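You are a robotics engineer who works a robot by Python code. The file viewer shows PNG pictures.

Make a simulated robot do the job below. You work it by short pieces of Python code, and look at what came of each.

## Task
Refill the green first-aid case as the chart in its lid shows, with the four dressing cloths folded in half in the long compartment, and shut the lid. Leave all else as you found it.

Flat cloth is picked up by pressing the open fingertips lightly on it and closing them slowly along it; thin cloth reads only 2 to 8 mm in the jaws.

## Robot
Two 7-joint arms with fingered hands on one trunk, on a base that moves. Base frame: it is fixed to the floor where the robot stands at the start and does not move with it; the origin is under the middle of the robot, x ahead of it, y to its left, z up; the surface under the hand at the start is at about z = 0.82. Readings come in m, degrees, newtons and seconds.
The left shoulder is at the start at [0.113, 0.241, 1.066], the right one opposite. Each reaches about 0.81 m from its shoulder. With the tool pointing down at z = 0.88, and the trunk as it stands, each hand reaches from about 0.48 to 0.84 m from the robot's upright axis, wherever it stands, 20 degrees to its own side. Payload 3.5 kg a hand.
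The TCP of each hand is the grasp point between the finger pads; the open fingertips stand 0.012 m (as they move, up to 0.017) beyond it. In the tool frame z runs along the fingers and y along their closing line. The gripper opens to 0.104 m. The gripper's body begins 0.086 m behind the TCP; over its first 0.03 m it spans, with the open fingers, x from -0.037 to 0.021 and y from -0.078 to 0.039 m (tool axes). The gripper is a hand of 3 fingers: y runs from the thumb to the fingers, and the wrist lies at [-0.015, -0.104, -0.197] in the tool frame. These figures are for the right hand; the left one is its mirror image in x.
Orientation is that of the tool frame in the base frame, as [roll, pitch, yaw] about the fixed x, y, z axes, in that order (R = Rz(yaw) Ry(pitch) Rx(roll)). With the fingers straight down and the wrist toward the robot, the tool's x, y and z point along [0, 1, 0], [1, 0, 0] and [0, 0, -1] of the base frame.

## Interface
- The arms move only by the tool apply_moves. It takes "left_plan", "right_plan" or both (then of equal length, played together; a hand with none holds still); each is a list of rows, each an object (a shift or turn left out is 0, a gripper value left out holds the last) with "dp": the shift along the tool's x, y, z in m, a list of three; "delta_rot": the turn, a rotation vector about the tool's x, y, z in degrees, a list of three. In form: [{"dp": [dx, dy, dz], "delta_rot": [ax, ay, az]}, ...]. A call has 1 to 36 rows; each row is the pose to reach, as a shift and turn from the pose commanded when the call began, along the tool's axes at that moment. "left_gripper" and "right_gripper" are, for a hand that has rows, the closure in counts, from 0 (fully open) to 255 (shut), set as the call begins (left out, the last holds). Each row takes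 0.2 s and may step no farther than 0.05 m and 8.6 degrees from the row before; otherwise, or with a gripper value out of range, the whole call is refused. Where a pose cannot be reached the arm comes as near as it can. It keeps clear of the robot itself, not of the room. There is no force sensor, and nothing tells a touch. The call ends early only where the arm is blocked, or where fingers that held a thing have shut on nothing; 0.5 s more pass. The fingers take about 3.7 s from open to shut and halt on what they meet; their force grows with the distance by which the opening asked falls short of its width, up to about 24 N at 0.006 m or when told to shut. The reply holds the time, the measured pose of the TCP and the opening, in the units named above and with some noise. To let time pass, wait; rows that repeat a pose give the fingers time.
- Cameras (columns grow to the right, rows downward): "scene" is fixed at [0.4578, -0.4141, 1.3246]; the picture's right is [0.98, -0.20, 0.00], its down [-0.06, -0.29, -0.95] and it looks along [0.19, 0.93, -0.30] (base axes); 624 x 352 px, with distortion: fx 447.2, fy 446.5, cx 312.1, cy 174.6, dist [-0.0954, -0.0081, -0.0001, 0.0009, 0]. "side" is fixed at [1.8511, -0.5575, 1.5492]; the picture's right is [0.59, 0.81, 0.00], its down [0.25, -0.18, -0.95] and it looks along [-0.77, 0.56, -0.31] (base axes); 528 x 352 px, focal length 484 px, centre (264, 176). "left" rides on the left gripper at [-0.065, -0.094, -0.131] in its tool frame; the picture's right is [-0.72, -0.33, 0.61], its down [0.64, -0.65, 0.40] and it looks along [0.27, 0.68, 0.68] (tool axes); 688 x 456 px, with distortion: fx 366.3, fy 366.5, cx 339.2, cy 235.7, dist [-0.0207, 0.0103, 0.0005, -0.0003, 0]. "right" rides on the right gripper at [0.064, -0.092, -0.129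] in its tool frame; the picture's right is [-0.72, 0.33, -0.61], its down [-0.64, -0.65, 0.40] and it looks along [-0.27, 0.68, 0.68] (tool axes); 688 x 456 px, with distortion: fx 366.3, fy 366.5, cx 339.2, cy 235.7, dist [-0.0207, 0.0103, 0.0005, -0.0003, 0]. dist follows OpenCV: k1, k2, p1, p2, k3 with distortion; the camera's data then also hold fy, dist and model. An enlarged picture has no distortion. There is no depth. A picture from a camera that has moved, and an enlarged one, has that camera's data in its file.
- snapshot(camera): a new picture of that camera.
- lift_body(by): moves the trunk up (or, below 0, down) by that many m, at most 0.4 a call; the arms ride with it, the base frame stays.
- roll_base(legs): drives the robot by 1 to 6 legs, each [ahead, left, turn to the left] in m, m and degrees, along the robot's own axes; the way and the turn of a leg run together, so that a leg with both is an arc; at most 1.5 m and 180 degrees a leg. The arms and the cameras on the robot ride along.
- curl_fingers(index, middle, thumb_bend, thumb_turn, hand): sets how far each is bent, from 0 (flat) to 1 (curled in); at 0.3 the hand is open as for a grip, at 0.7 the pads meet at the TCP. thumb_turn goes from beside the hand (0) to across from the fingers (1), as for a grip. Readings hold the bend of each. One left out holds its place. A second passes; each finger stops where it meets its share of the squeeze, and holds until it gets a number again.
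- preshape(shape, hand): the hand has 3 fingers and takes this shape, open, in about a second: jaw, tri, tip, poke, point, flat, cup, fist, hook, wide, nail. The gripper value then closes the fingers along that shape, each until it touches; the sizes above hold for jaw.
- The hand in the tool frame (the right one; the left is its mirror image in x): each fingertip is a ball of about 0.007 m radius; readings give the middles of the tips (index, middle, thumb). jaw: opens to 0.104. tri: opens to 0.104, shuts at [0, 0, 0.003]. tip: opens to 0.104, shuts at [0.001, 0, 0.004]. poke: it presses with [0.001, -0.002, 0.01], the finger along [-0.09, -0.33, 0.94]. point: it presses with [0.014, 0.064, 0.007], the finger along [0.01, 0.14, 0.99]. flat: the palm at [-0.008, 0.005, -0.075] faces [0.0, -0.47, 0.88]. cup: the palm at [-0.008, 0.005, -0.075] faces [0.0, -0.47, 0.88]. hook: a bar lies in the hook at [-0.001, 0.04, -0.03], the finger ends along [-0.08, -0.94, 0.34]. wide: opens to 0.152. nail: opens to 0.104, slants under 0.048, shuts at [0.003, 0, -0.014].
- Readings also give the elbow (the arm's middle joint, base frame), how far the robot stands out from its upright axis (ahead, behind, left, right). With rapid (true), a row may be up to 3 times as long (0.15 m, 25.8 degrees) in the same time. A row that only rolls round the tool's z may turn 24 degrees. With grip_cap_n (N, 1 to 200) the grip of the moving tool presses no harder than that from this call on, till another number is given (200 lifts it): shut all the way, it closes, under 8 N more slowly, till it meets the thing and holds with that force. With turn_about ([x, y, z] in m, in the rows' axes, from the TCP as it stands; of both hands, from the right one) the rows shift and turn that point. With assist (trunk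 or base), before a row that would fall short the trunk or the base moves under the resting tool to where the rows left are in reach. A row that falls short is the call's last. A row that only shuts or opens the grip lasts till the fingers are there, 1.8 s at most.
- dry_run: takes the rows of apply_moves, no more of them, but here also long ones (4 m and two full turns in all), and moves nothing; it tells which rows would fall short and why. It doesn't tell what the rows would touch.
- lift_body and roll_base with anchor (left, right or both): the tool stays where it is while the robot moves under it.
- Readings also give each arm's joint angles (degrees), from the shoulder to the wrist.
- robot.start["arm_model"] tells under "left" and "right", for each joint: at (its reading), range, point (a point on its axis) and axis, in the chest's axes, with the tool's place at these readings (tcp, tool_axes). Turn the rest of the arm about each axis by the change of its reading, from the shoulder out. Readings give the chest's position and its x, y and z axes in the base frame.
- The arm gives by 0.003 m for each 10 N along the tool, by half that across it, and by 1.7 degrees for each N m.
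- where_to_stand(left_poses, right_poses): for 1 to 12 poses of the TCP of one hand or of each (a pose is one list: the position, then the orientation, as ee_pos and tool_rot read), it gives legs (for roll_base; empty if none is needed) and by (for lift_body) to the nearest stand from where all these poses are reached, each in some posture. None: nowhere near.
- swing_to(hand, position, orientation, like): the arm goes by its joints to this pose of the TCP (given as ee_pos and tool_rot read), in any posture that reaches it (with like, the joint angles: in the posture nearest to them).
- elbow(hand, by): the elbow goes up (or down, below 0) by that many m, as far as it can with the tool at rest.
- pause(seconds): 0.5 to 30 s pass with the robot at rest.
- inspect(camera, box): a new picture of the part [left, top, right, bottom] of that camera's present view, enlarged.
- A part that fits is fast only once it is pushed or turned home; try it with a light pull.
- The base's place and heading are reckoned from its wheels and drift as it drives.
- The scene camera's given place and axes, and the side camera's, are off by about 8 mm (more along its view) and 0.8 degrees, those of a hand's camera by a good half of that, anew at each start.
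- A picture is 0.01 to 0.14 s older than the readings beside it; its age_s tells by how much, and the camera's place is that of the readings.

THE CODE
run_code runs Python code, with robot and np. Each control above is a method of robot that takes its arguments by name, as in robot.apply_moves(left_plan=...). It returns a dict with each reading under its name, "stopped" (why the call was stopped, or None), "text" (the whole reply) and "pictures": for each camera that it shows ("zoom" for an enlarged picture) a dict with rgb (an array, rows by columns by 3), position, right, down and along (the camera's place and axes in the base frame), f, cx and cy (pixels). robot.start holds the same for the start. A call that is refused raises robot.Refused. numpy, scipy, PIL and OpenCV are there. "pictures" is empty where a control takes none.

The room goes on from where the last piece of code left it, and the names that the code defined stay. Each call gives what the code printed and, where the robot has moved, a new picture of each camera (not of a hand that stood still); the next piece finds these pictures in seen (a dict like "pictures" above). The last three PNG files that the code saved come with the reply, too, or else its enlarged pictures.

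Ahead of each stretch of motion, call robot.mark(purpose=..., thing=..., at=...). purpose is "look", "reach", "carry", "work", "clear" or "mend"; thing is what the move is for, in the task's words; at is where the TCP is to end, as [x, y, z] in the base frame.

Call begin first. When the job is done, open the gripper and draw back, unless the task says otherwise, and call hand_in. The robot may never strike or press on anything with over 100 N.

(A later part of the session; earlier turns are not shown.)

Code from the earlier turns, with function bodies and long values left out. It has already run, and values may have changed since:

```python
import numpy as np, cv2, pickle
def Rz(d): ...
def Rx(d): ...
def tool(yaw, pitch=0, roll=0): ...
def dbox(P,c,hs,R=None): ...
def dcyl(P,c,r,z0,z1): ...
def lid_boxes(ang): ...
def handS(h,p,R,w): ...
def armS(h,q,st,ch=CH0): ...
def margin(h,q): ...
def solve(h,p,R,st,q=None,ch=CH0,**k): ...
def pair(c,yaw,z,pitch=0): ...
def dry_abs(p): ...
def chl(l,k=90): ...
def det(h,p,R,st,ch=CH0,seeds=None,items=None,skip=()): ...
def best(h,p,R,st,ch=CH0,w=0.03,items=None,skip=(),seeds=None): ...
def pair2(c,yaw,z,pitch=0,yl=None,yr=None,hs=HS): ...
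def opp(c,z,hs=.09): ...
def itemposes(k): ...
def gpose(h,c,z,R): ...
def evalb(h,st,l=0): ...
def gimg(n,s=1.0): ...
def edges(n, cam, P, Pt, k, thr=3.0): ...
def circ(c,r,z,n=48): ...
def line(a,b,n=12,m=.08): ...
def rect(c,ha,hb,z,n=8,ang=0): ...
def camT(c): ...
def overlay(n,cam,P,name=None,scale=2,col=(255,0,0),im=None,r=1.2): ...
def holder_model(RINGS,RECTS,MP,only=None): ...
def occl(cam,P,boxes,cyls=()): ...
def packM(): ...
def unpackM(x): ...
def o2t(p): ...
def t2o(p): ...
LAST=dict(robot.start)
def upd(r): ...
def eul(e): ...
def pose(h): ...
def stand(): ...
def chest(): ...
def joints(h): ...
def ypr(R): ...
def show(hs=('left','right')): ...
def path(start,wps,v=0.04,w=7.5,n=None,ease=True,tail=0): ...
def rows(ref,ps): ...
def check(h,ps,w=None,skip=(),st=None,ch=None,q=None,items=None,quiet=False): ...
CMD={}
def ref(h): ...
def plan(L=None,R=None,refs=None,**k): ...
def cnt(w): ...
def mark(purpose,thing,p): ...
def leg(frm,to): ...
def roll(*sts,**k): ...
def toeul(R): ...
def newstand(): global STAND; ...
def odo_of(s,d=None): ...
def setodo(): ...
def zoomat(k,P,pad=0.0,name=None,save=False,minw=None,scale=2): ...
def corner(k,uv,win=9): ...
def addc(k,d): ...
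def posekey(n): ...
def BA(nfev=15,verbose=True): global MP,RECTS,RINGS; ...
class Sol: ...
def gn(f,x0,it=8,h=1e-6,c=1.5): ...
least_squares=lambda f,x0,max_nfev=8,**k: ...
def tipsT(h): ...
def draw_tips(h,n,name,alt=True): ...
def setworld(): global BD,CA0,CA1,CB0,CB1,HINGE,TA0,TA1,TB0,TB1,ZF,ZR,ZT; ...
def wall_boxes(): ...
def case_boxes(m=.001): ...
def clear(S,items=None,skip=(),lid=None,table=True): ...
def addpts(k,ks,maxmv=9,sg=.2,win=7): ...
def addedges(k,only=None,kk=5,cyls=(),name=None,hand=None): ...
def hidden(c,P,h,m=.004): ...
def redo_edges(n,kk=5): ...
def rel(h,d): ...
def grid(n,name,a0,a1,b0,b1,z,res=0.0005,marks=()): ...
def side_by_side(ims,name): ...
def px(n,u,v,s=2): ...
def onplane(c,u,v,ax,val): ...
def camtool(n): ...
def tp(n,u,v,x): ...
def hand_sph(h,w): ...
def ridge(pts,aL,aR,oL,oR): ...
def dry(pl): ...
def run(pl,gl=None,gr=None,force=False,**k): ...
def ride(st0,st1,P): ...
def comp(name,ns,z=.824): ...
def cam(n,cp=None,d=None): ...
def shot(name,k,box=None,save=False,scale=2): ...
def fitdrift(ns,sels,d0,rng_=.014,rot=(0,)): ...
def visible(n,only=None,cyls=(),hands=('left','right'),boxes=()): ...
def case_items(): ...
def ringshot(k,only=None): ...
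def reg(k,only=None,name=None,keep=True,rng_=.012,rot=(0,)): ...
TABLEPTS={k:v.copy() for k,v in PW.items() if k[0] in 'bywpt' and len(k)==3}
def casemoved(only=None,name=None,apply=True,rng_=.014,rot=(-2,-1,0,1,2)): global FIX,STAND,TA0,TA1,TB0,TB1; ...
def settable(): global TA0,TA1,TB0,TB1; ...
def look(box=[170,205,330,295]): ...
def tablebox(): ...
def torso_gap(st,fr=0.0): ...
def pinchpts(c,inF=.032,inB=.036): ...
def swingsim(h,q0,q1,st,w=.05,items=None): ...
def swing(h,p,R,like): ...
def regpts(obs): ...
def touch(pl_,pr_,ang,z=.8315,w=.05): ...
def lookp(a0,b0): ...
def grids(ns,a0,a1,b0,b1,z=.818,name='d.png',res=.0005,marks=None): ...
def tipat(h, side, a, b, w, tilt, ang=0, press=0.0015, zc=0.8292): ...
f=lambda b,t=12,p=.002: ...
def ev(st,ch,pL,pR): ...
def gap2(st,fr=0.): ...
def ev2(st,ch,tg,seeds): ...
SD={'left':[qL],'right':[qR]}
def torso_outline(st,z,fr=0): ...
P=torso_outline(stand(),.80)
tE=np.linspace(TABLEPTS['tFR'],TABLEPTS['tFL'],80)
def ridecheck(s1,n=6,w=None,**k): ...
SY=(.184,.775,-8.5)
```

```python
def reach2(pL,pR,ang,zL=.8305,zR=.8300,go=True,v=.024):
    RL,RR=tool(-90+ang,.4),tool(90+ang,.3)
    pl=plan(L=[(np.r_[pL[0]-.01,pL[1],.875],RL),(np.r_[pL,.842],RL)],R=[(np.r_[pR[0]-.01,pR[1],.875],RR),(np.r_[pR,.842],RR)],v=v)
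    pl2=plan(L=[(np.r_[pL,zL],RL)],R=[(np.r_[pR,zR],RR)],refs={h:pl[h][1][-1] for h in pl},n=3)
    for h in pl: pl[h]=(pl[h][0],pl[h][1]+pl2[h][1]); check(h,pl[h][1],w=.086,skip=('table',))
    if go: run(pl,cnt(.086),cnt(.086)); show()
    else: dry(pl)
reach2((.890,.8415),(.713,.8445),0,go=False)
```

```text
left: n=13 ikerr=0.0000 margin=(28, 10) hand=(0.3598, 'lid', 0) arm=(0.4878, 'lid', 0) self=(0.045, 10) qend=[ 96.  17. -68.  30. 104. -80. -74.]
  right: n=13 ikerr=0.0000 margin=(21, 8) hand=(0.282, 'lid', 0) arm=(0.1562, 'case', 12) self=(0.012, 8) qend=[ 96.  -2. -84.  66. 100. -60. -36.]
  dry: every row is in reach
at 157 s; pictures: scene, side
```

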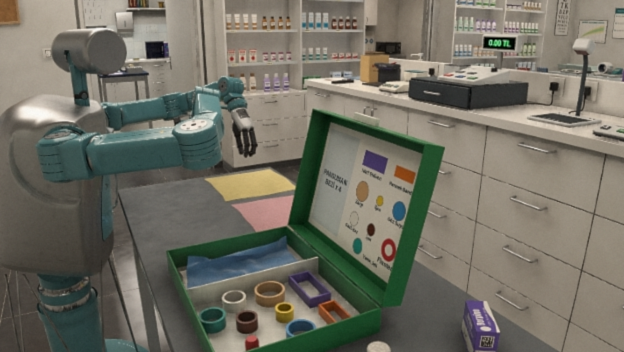

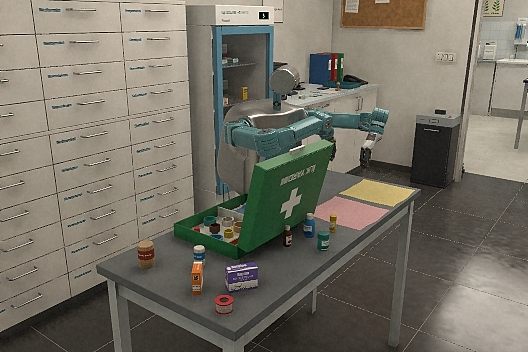

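```python
reach2((.890,.8415),(.713,.8445),0)
print(tipsT('left'),tipsT('right'))
shot('b','left',[230,150,530,439],True); shot('c','right',[200,200,500,429],True)
```

```text
left: n=13 ikerr=0.0000 margin=(28, 10) hand=(0.3598, 'lid', 0) arm=(0.4878, 'lid', 0) self=(0.045, 10) qend=[ 96.  17. -68.  30. 104. -80. -74.]
  right: n=13 ikerr=0.0000 margin=(21, 8) hand=(0.282, 'lid', 0) arm=(0.1562, 'case', 12) self=(0.012, 8) qend=[ 96.  -2. -84.  66. 100. -60. -36.]
  dry: every row is in reach
  left at [0.89   0.8403 0.8318] [-89.74   0.6   -0.1 ] err mm [-0.  -1.2  1.3] w 0.0851
  right at [0.7125 0.8436 0.8312] [90.06  0.4  -0.1 ] err mm [-0.5 -0.9  1.2] w 0.0899
t 160.2 stand [ 0.1851  0.7702 -8.4389] chest [0.0932 0.0013 1.0709]
  left [0.89   0.8403 0.8318] [-89.74   0.6   -0.1 ] w 0.0851 q [95.9, 17.0, -67.2, 29.3, 104.1, -80.1, -73.5] tips [[-0.0062, 0.0488, 0.0038], [0.0114, 0.0504, 0.0039], [-0.0001, -0.0509, 0.0032]]
  right [0.7125 0.8436 0.8312] [90.06  0.4  -0.1 ] w 0.0899 q [97.9, -2.1, -86.6, 66.3, 102.9, -58.7, -36.4] tips [[0.0063, 0.0493, 0.0045], [-0.011, 0.0498, 0.0035], [0.0, -0.0511, 0.0038]]
[[0.884  0.7914 0.8285]
 [0.9016 0.7899 0.8284]
 [0.8896 0.8912 0.8281]] [[0.7062 0.8929 0.827 ]
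 [0.7235 0.8934 0.8281]
 [0.7126 0.7925 0.827 ]]
at 160 s; pictures: scene, right, left, side, b.png, c.png
```

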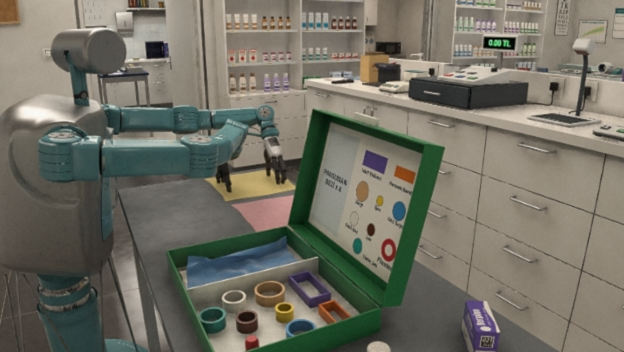

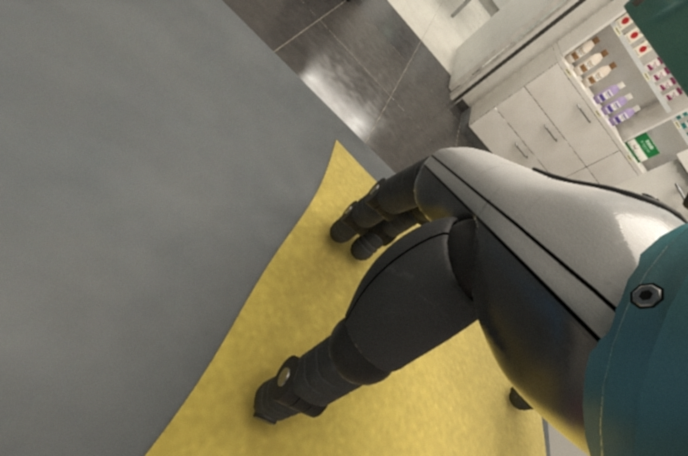

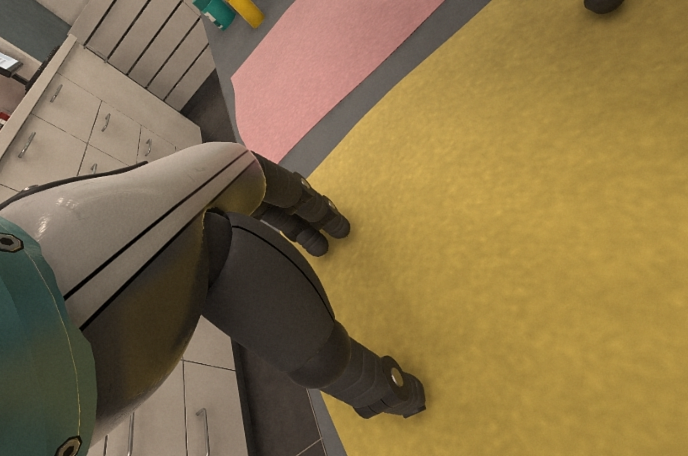

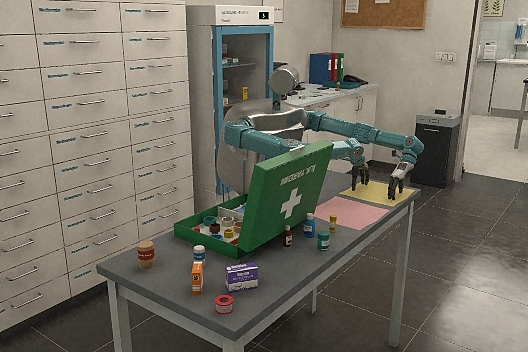

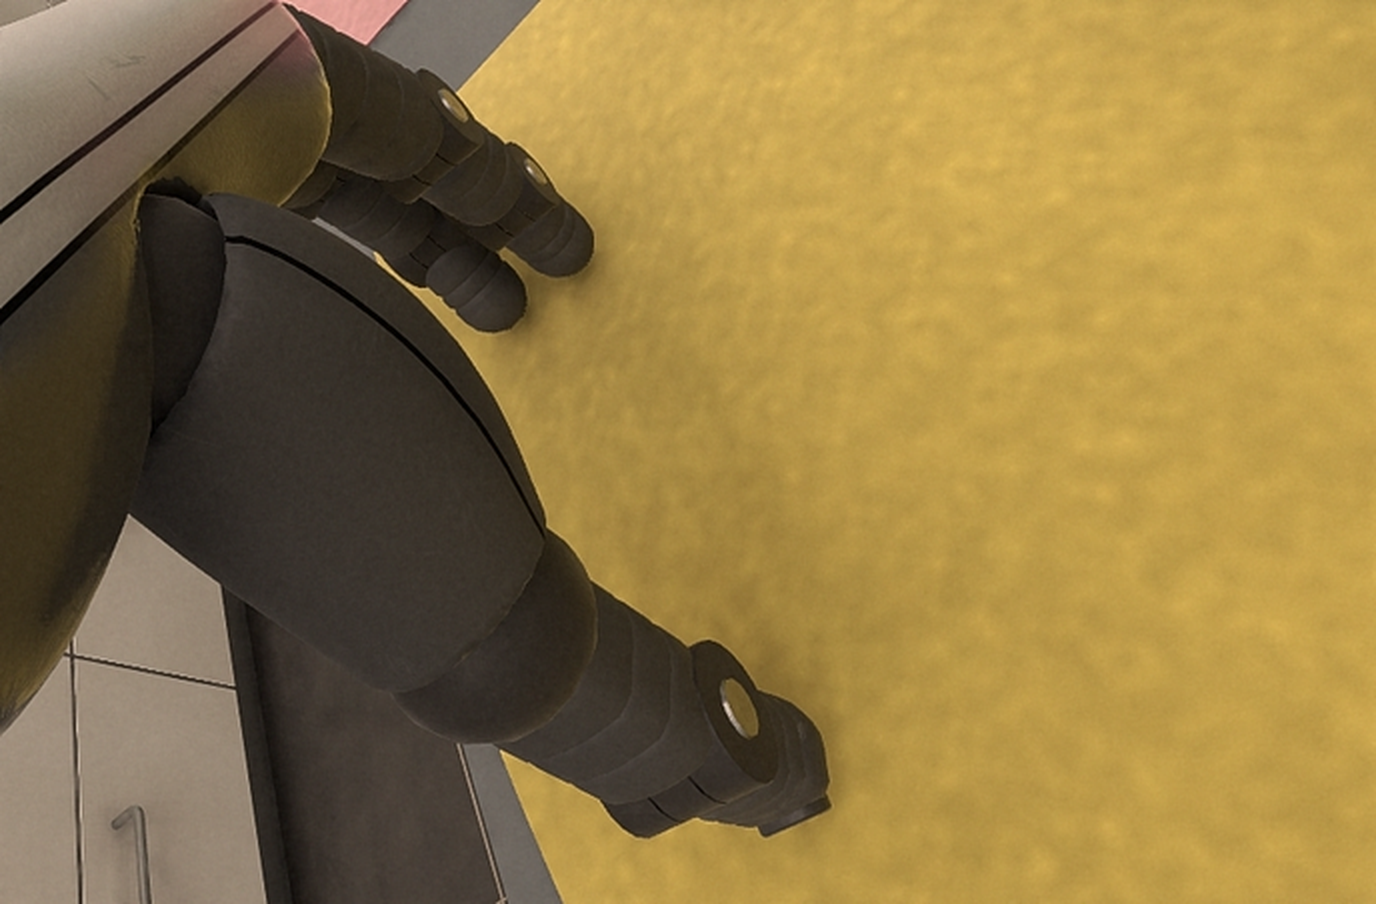

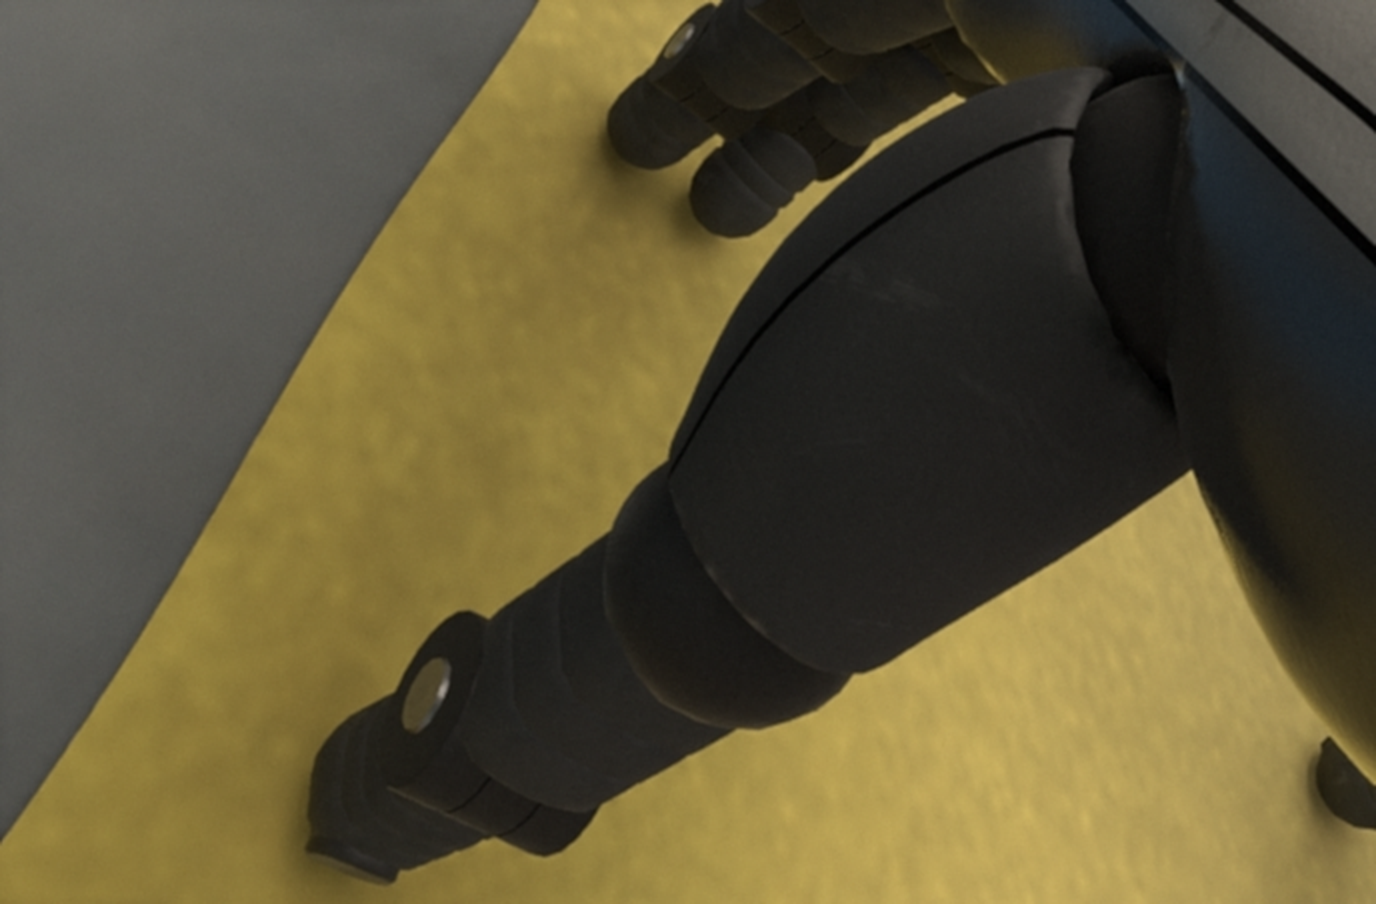

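```python
pl=plan(L=[CMD['left']],R=[CMD['right']],refs=CMD,n=15,ease=False)
u=(CMD['left'][0]-[0,0,.0003],tool(-90,.15)); pl['left']=(pl['left'][0],[u]*15)
run(pl,255,255); show(); lookp(0,0)
```

```text
dry: every row is in reach
STOPPED: stopped in row 15 (right hand): the held thing left the tool; the commanded pose is now the measured one
  left at [0.8899 0.8408 0.8323] [-90.14  -0.2    0.2 ] err mm [-0.1 -0.7  2.1] w 0.0283
  right at [0.7129 0.8432 0.8309] [90.06  0.3   0.  ] err mm [-0.1 -1.3  0.9] w 0.0018
t 164.0 stand [ 0.185   0.7701 -8.4389] chest [0.0935 0.0013 1.0708]
  left [0.8899 0.8408 0.8323] [-90.14  -0.2    0.2 ] w 0.0283 q [96.1, 17.0, -67.5, 29.7, 103.5, -80.4, -73.4] tips [[-0.0057, 0.0274, 0.0037], [0.0114, 0.0185, 0.0046], [0.0002, -0.0172, 0.0023]]
  right [0.7129 0.8432 0.8309] [90.06  0.3   0.  ] w 0.0018 q [97.9, -2.2, -86.6, 66.0, 103.0, -59.0, -36.5] tips [[0.0083, 0.0061, 0.0031], [-0.01, 0.0018, 0.0009], [0.0012, 0.0015, -0.0024]]
at 164 s; pictures: scene, right, left, side, b.png, c.png, a.png
```

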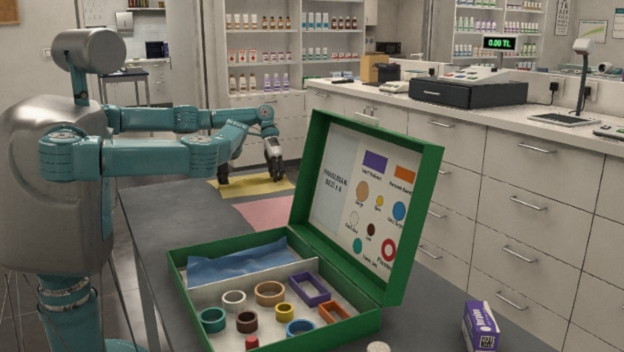

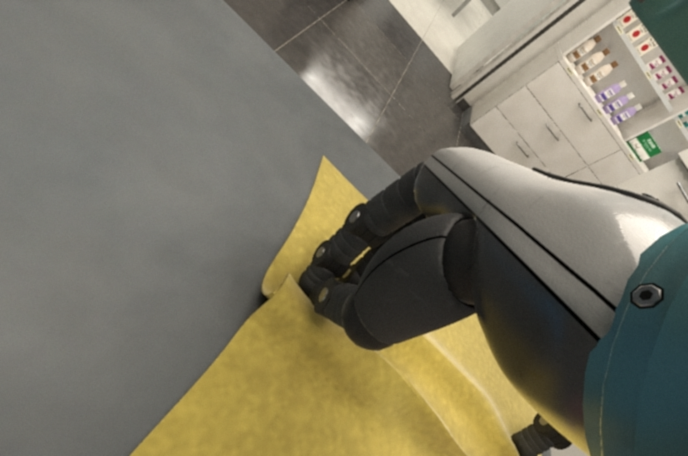

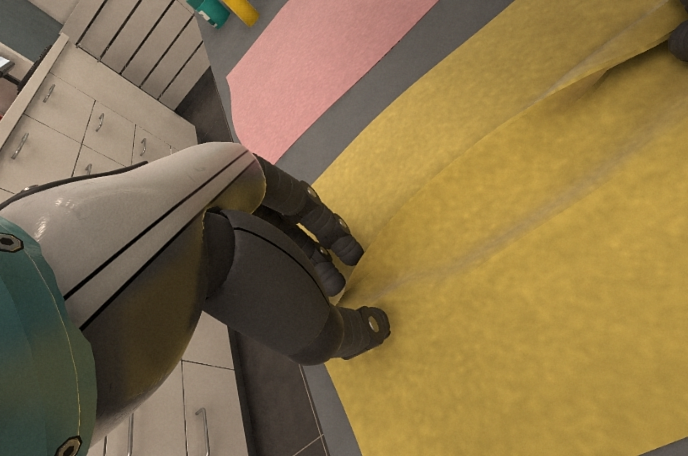

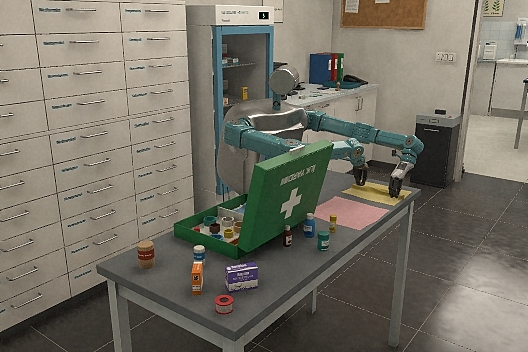

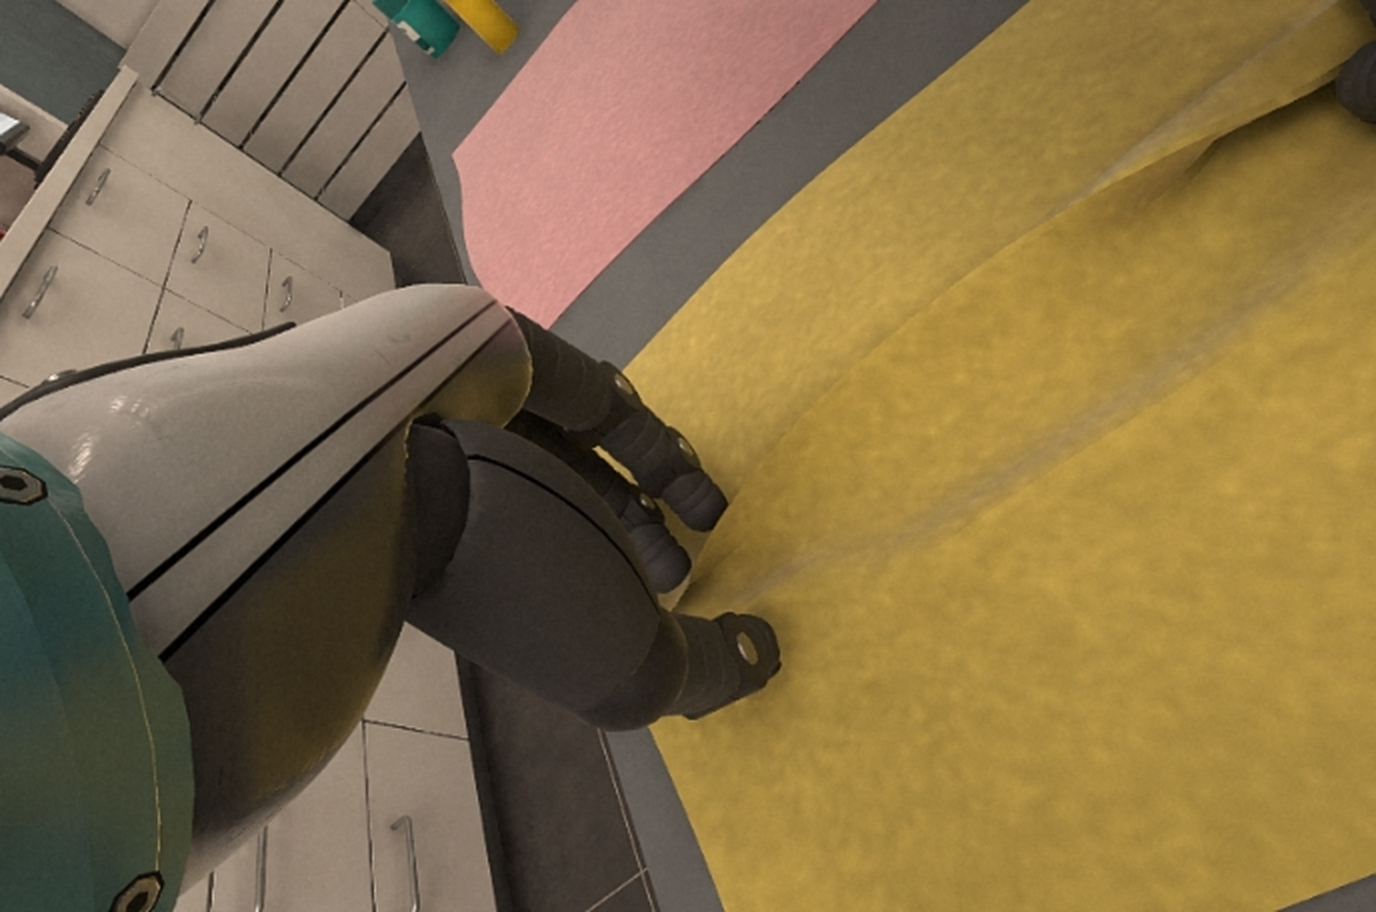

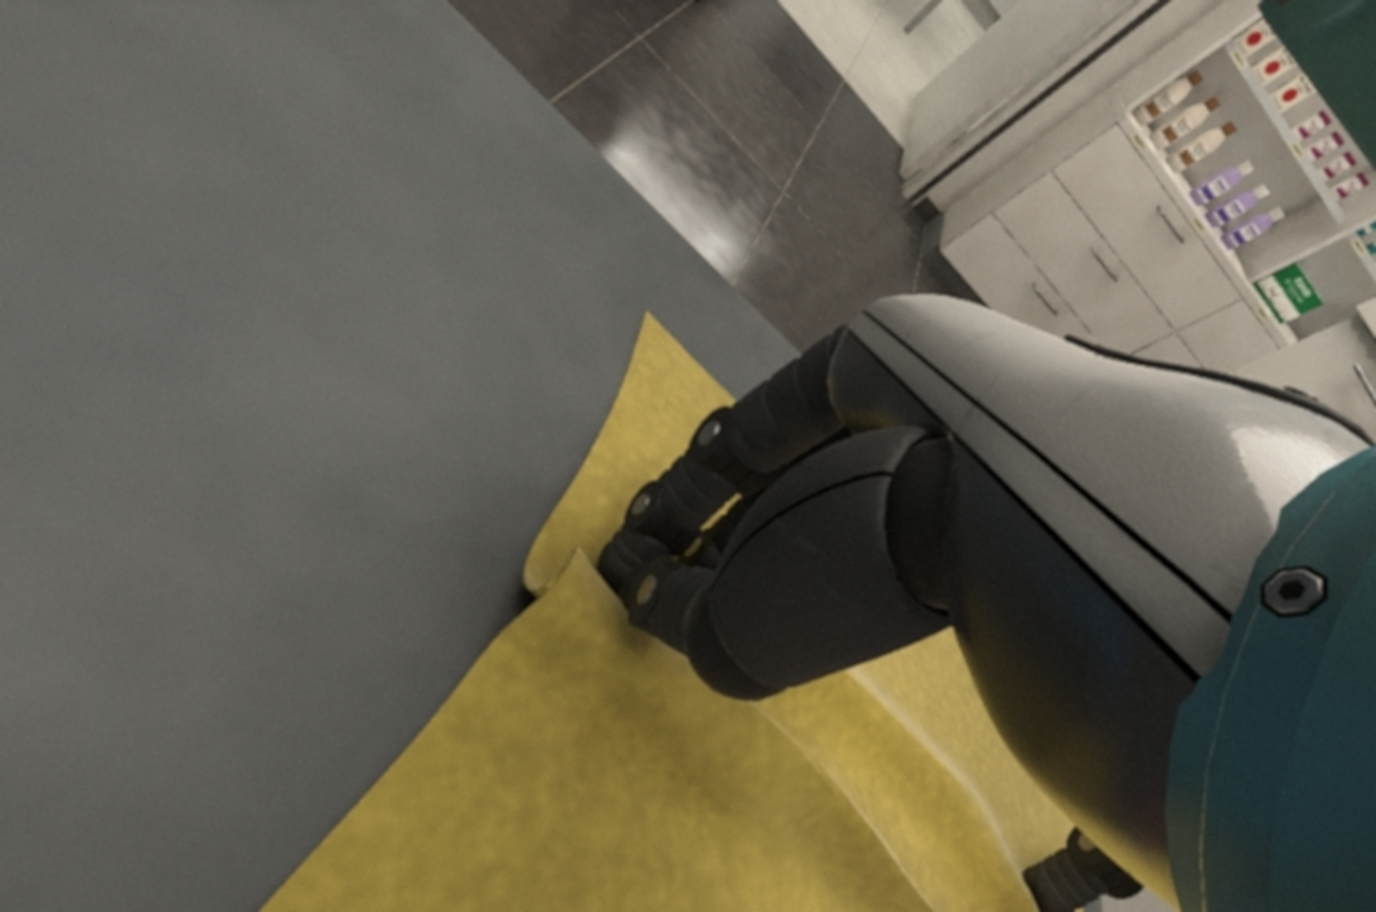

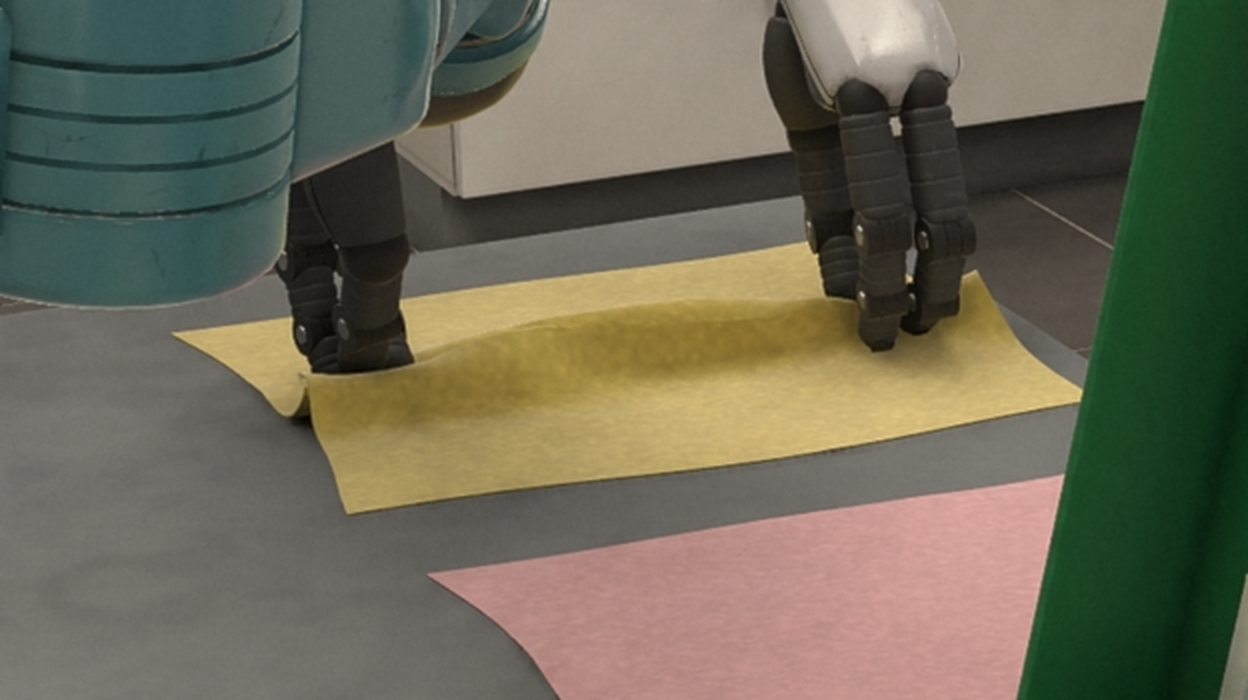

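```python
zoomat('side',[[.93,.74,.82],[.93,.95,.82],[.7,.85,.83]],3,'s2',True,minw=70)
shot('b2','left',[290,210,470,380],True)
grids('bac',.66,.96,.70,1.0,name='e.png'); print(tipsT('left'),tipsT('right'))
```

```text
[[0.8842 0.8135 0.8285]
 [0.9013 0.8223 0.8277]
 [0.8902 0.858  0.8301]] [[0.7046 0.8493 0.8278]
 [0.7229 0.8451 0.83  ]
 [0.7117 0.8447 0.8333]]
at 164 s; pictures: s2.png, b2.png, e.png
```

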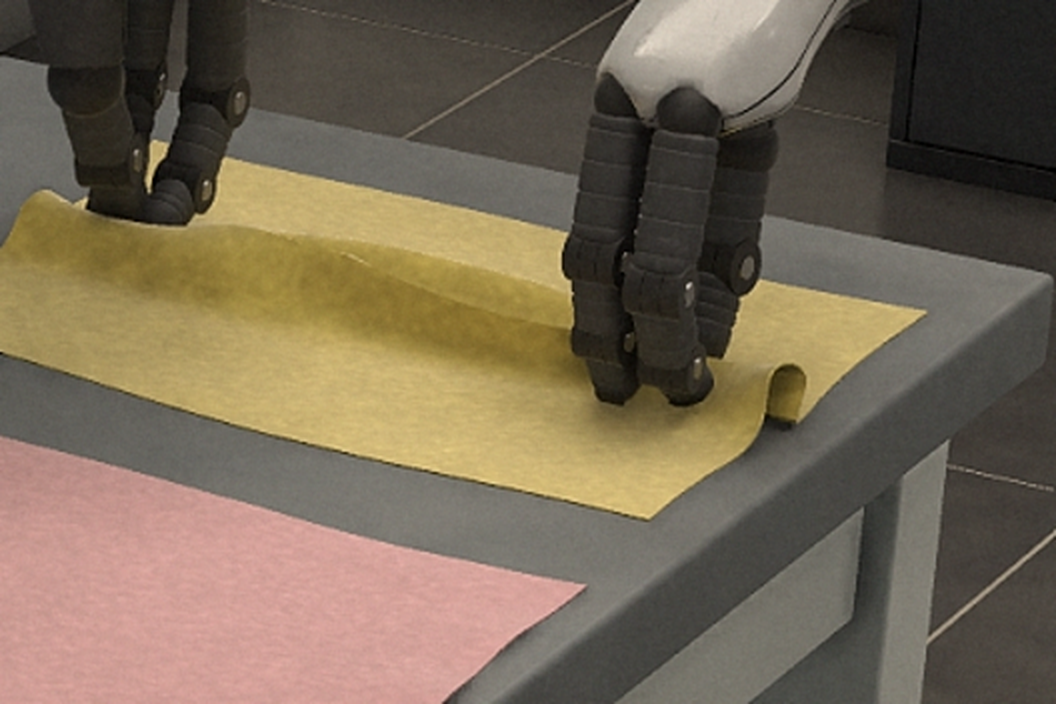

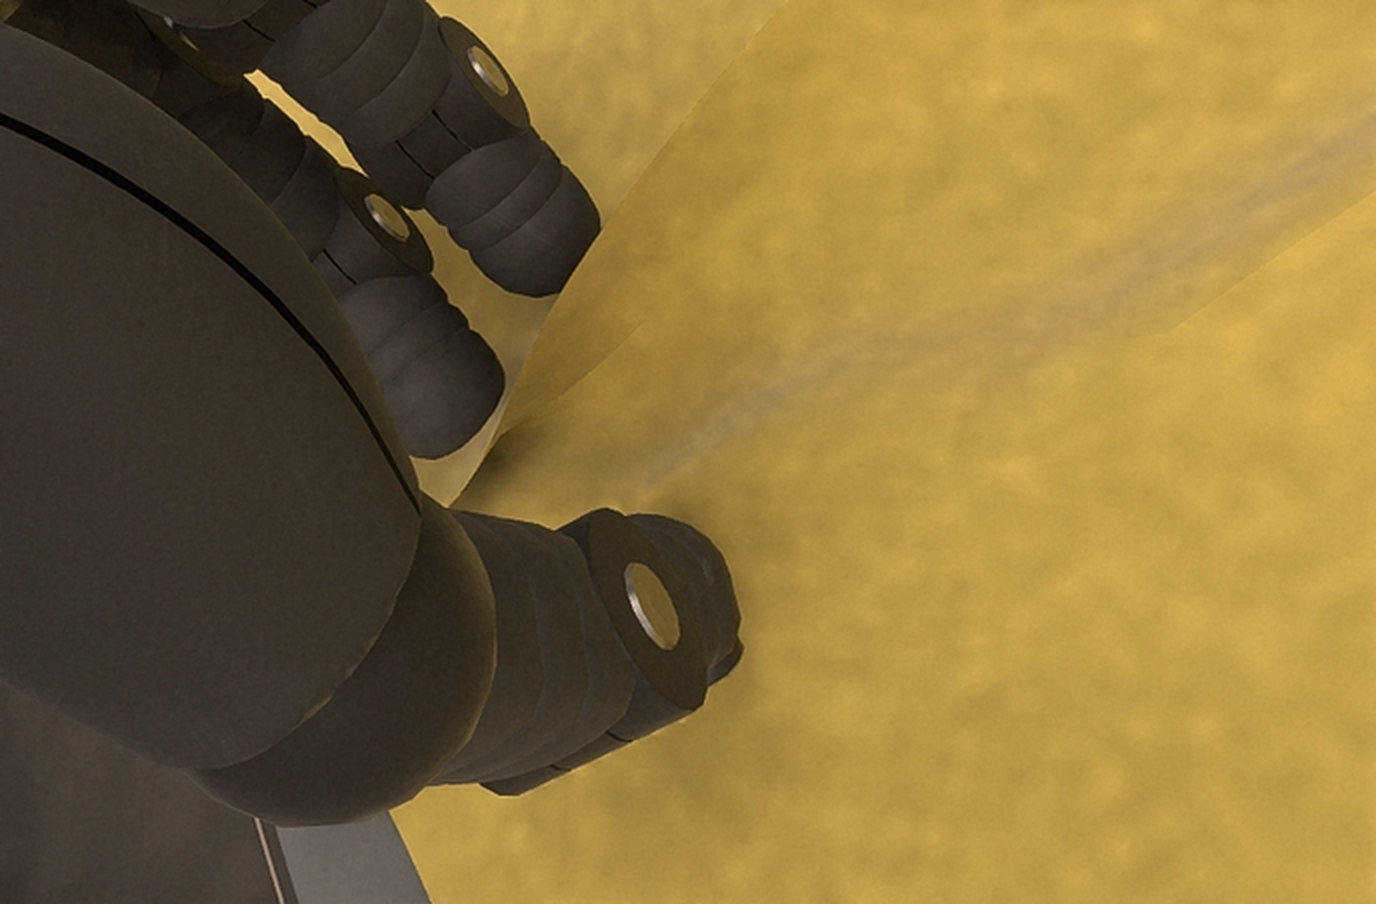

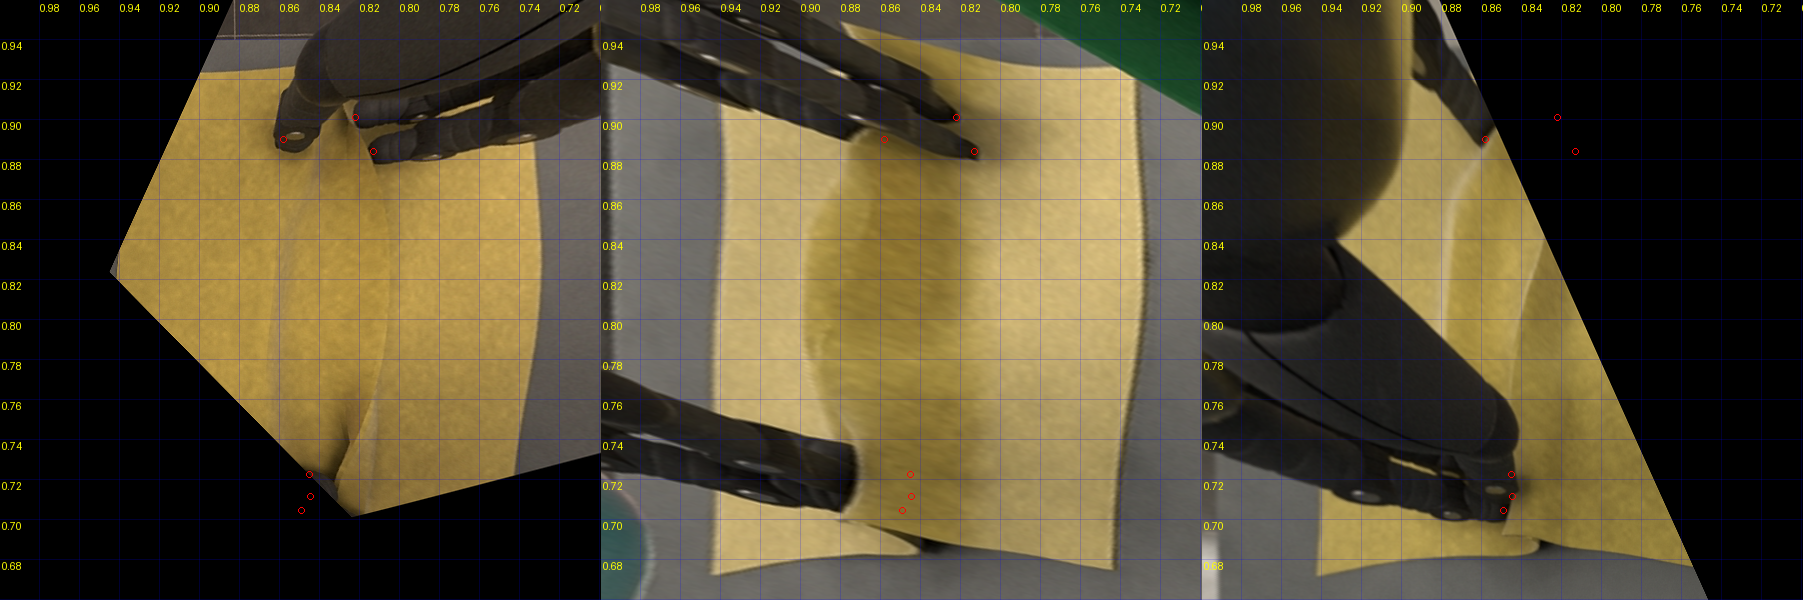

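```python
CMD.clear()
mark('mend','yellow dressing cloth',np.array([.711,.835,.833]))
RR=tool(90,.5)
pl=plan(R=[(np.array([.712,.843,.854]),RR)],n=2); run(pl)
pl=plan(R=[(np.array([.711,.837,.857]),RR),(np.array([.710,.835,.853]),RR),(np.array([.710,.835,.8335]),RR)],refs=CMD,n=8); run(pl,None,cnt(.045)); show()
shot('c','right',[200,200,440,380],True); shot('b','left',[290,210,470,380],True); zoomat('side',[[.93,.74,.82],[.93,.95,.82],[.66,.8,.83]],3,'s2',True,minw=70)
```

```text
dry: every row is in reach
  right at [0.7126 0.8428 0.8535] [90.06  0.3   0.  ] err mm [ 0.6 -0.2 -0.5] w 0.0018
  dry: every row is in reach
  right at [0.7102 0.8346 0.8336] [90.06  0.3   0.  ] err mm [ 0.2 -0.4  0.1] w 0.046
t 167.3 stand [ 0.1851  0.7702 -8.4389] chest [0.0933 0.0011 1.0709]
  left [0.8898 0.8408 0.8332] [-90.14  -0.1    0.2 ] w 0.0083 q [96.1, 17.0, -67.4, 29.8, 103.6, -80.4, -73.4] tips [[-0.0044, 0.0159, 0.0026], [0.0117, 0.0077, 0.0025], [-0.003, 0.0012, -0.0014]]
  right [0.7102 0.8346 0.8336] [90.06  0.3   0.  ] w 0.046 q [97.6, -0.3, -85.7, 68.5, 102.0, -59.6, -35.5] tips [[0.0062, 0.029, 0.0049], [-0.0114, 0.029, 0.0045], [-0.0001, -0.0305, 0.0022]]
at 167 s; pictures: scene, right, left, side, c.png, b.png, s2.png
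```

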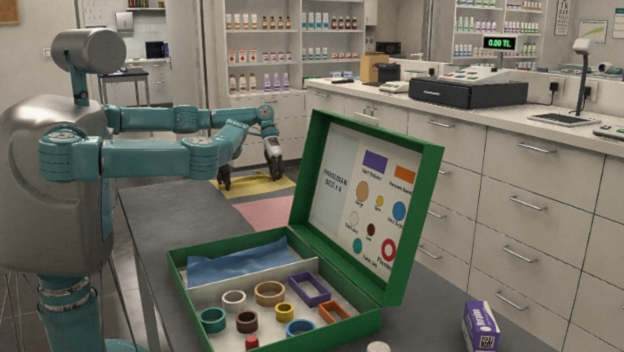

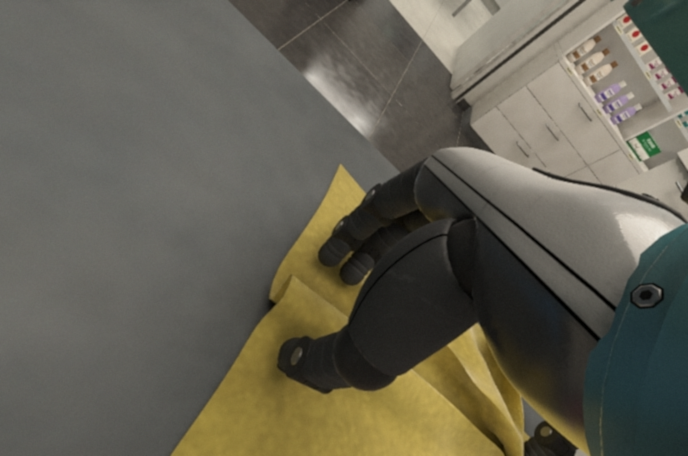

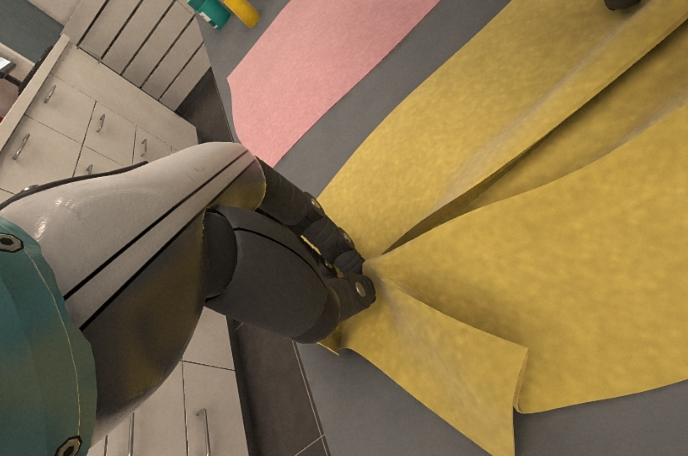

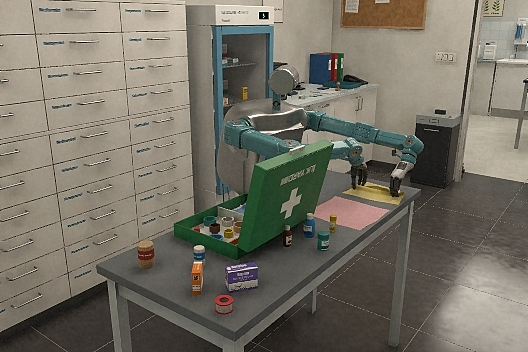

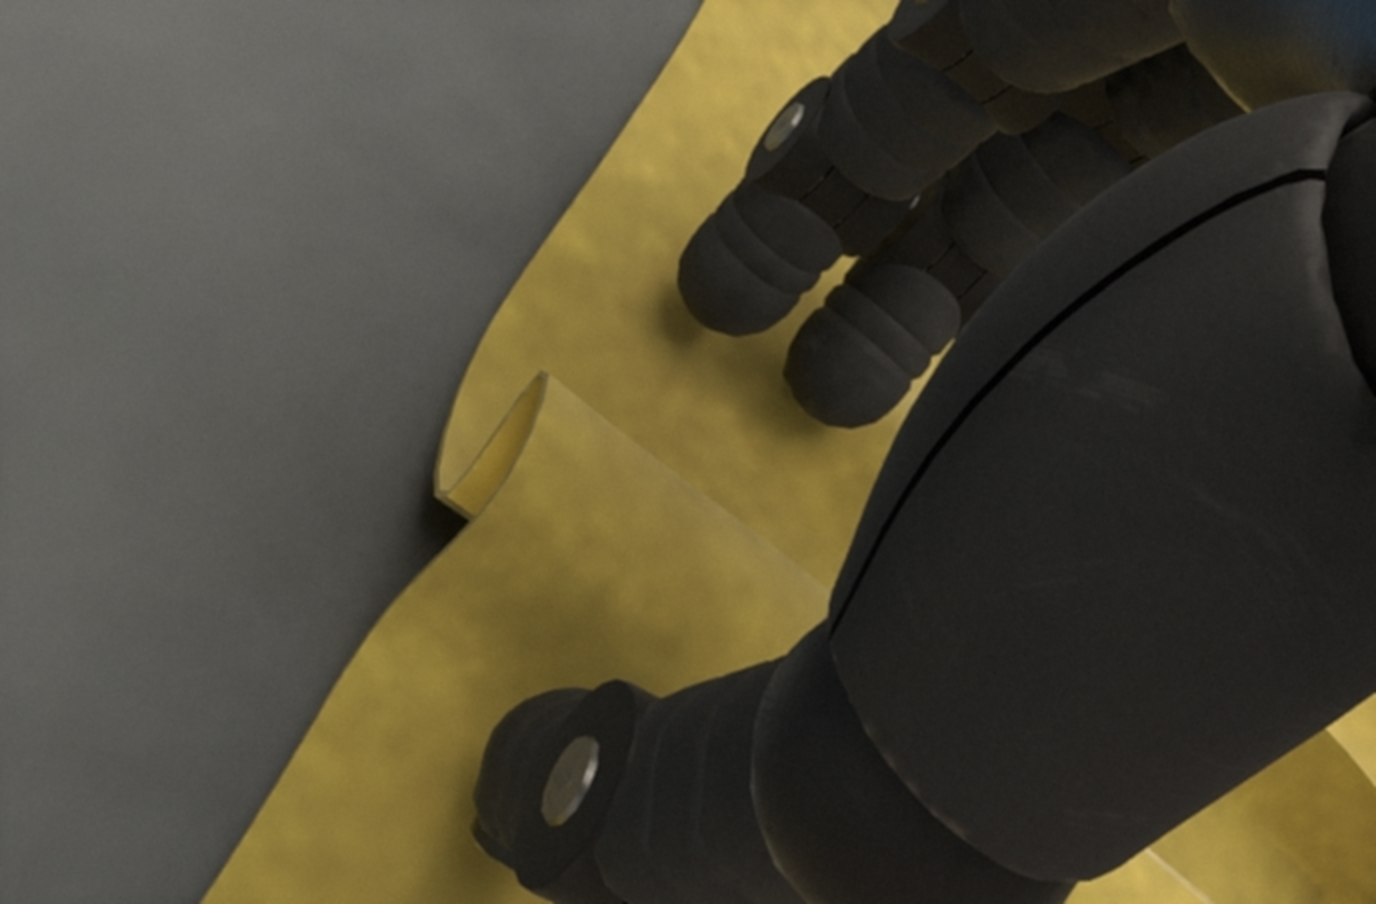

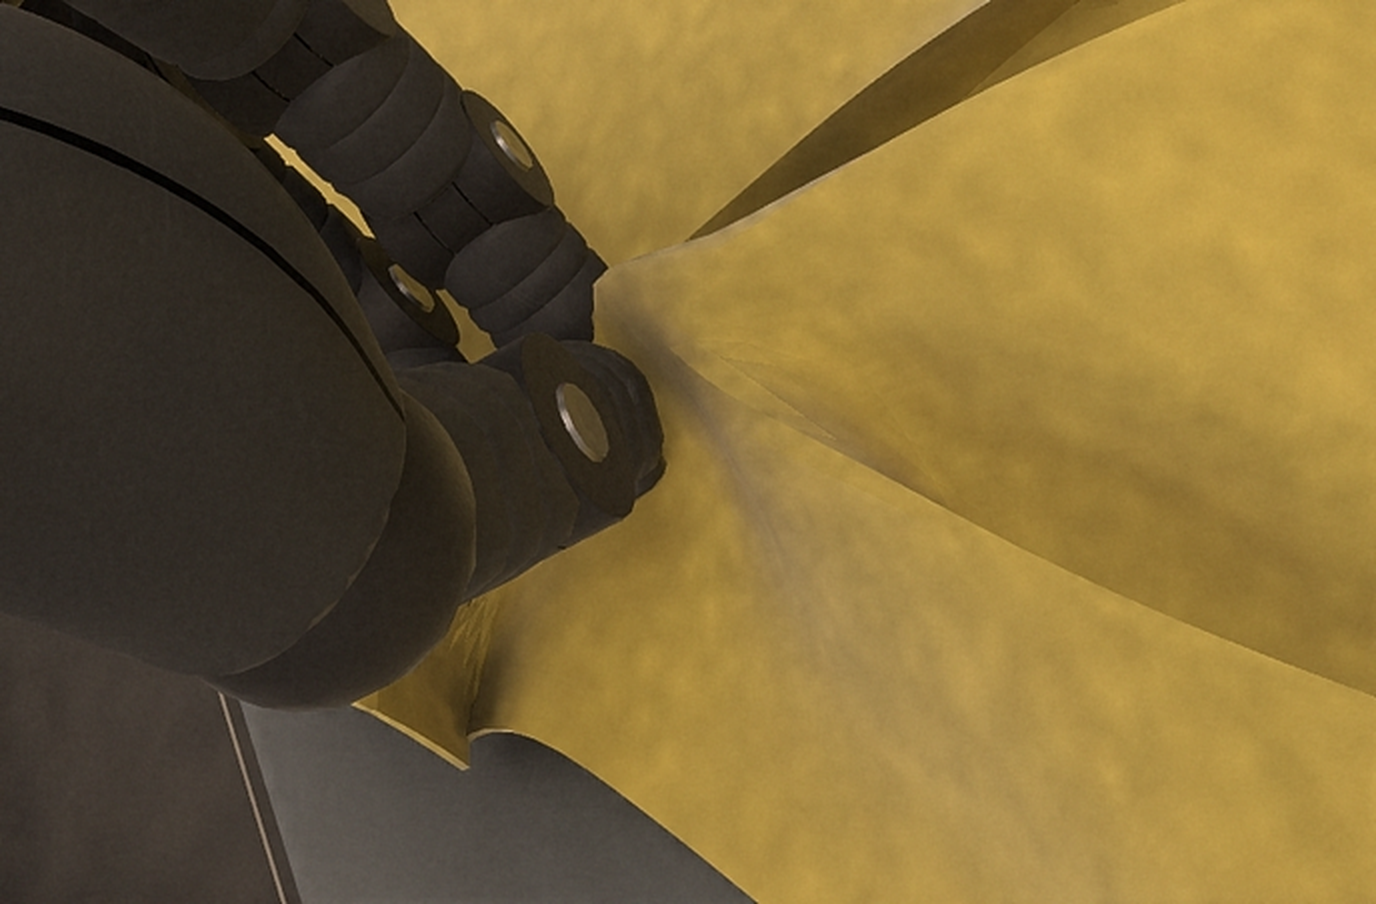

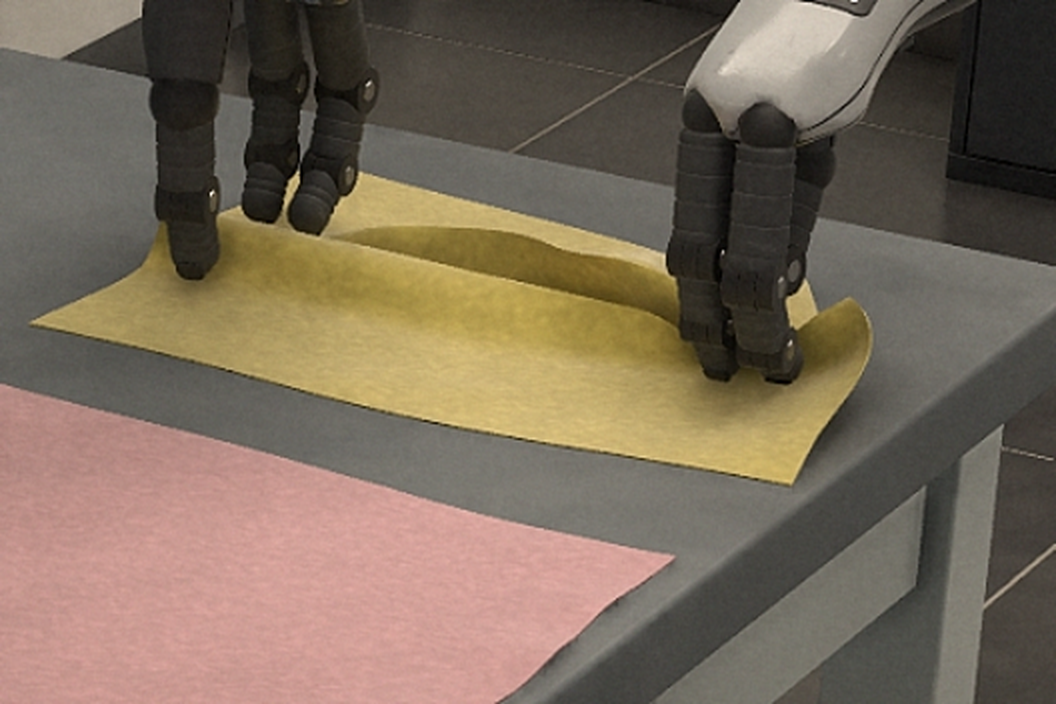

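```python
zoomat('scene',tipsT('right')-[0,0,.005],10,'a',True,minw=50)
shot('b3','left',[540,0,688,98],True)
for a in(.683,.688): print([onplane(*px('c',u,v),0,a).round(4) for u,v in((543,372),(440,495),(470,518),(385,612))])
```

```text
[array([0.683 , 0.8219, 0.8483]), array([0.683 , 0.8116, 0.8402]), array([0.683 , 0.8053, 0.8507]), array([0.683 , 0.7986, 0.8435])]
[array([0.688 , 0.8338, 0.8318]), array([0.688 , 0.8221, 0.8227]), array([0.688 , 0.815 , 0.8345]), array([0.688 , 0.8074, 0.8264])]
at 167 s; pictures: a.png, b3.png
```

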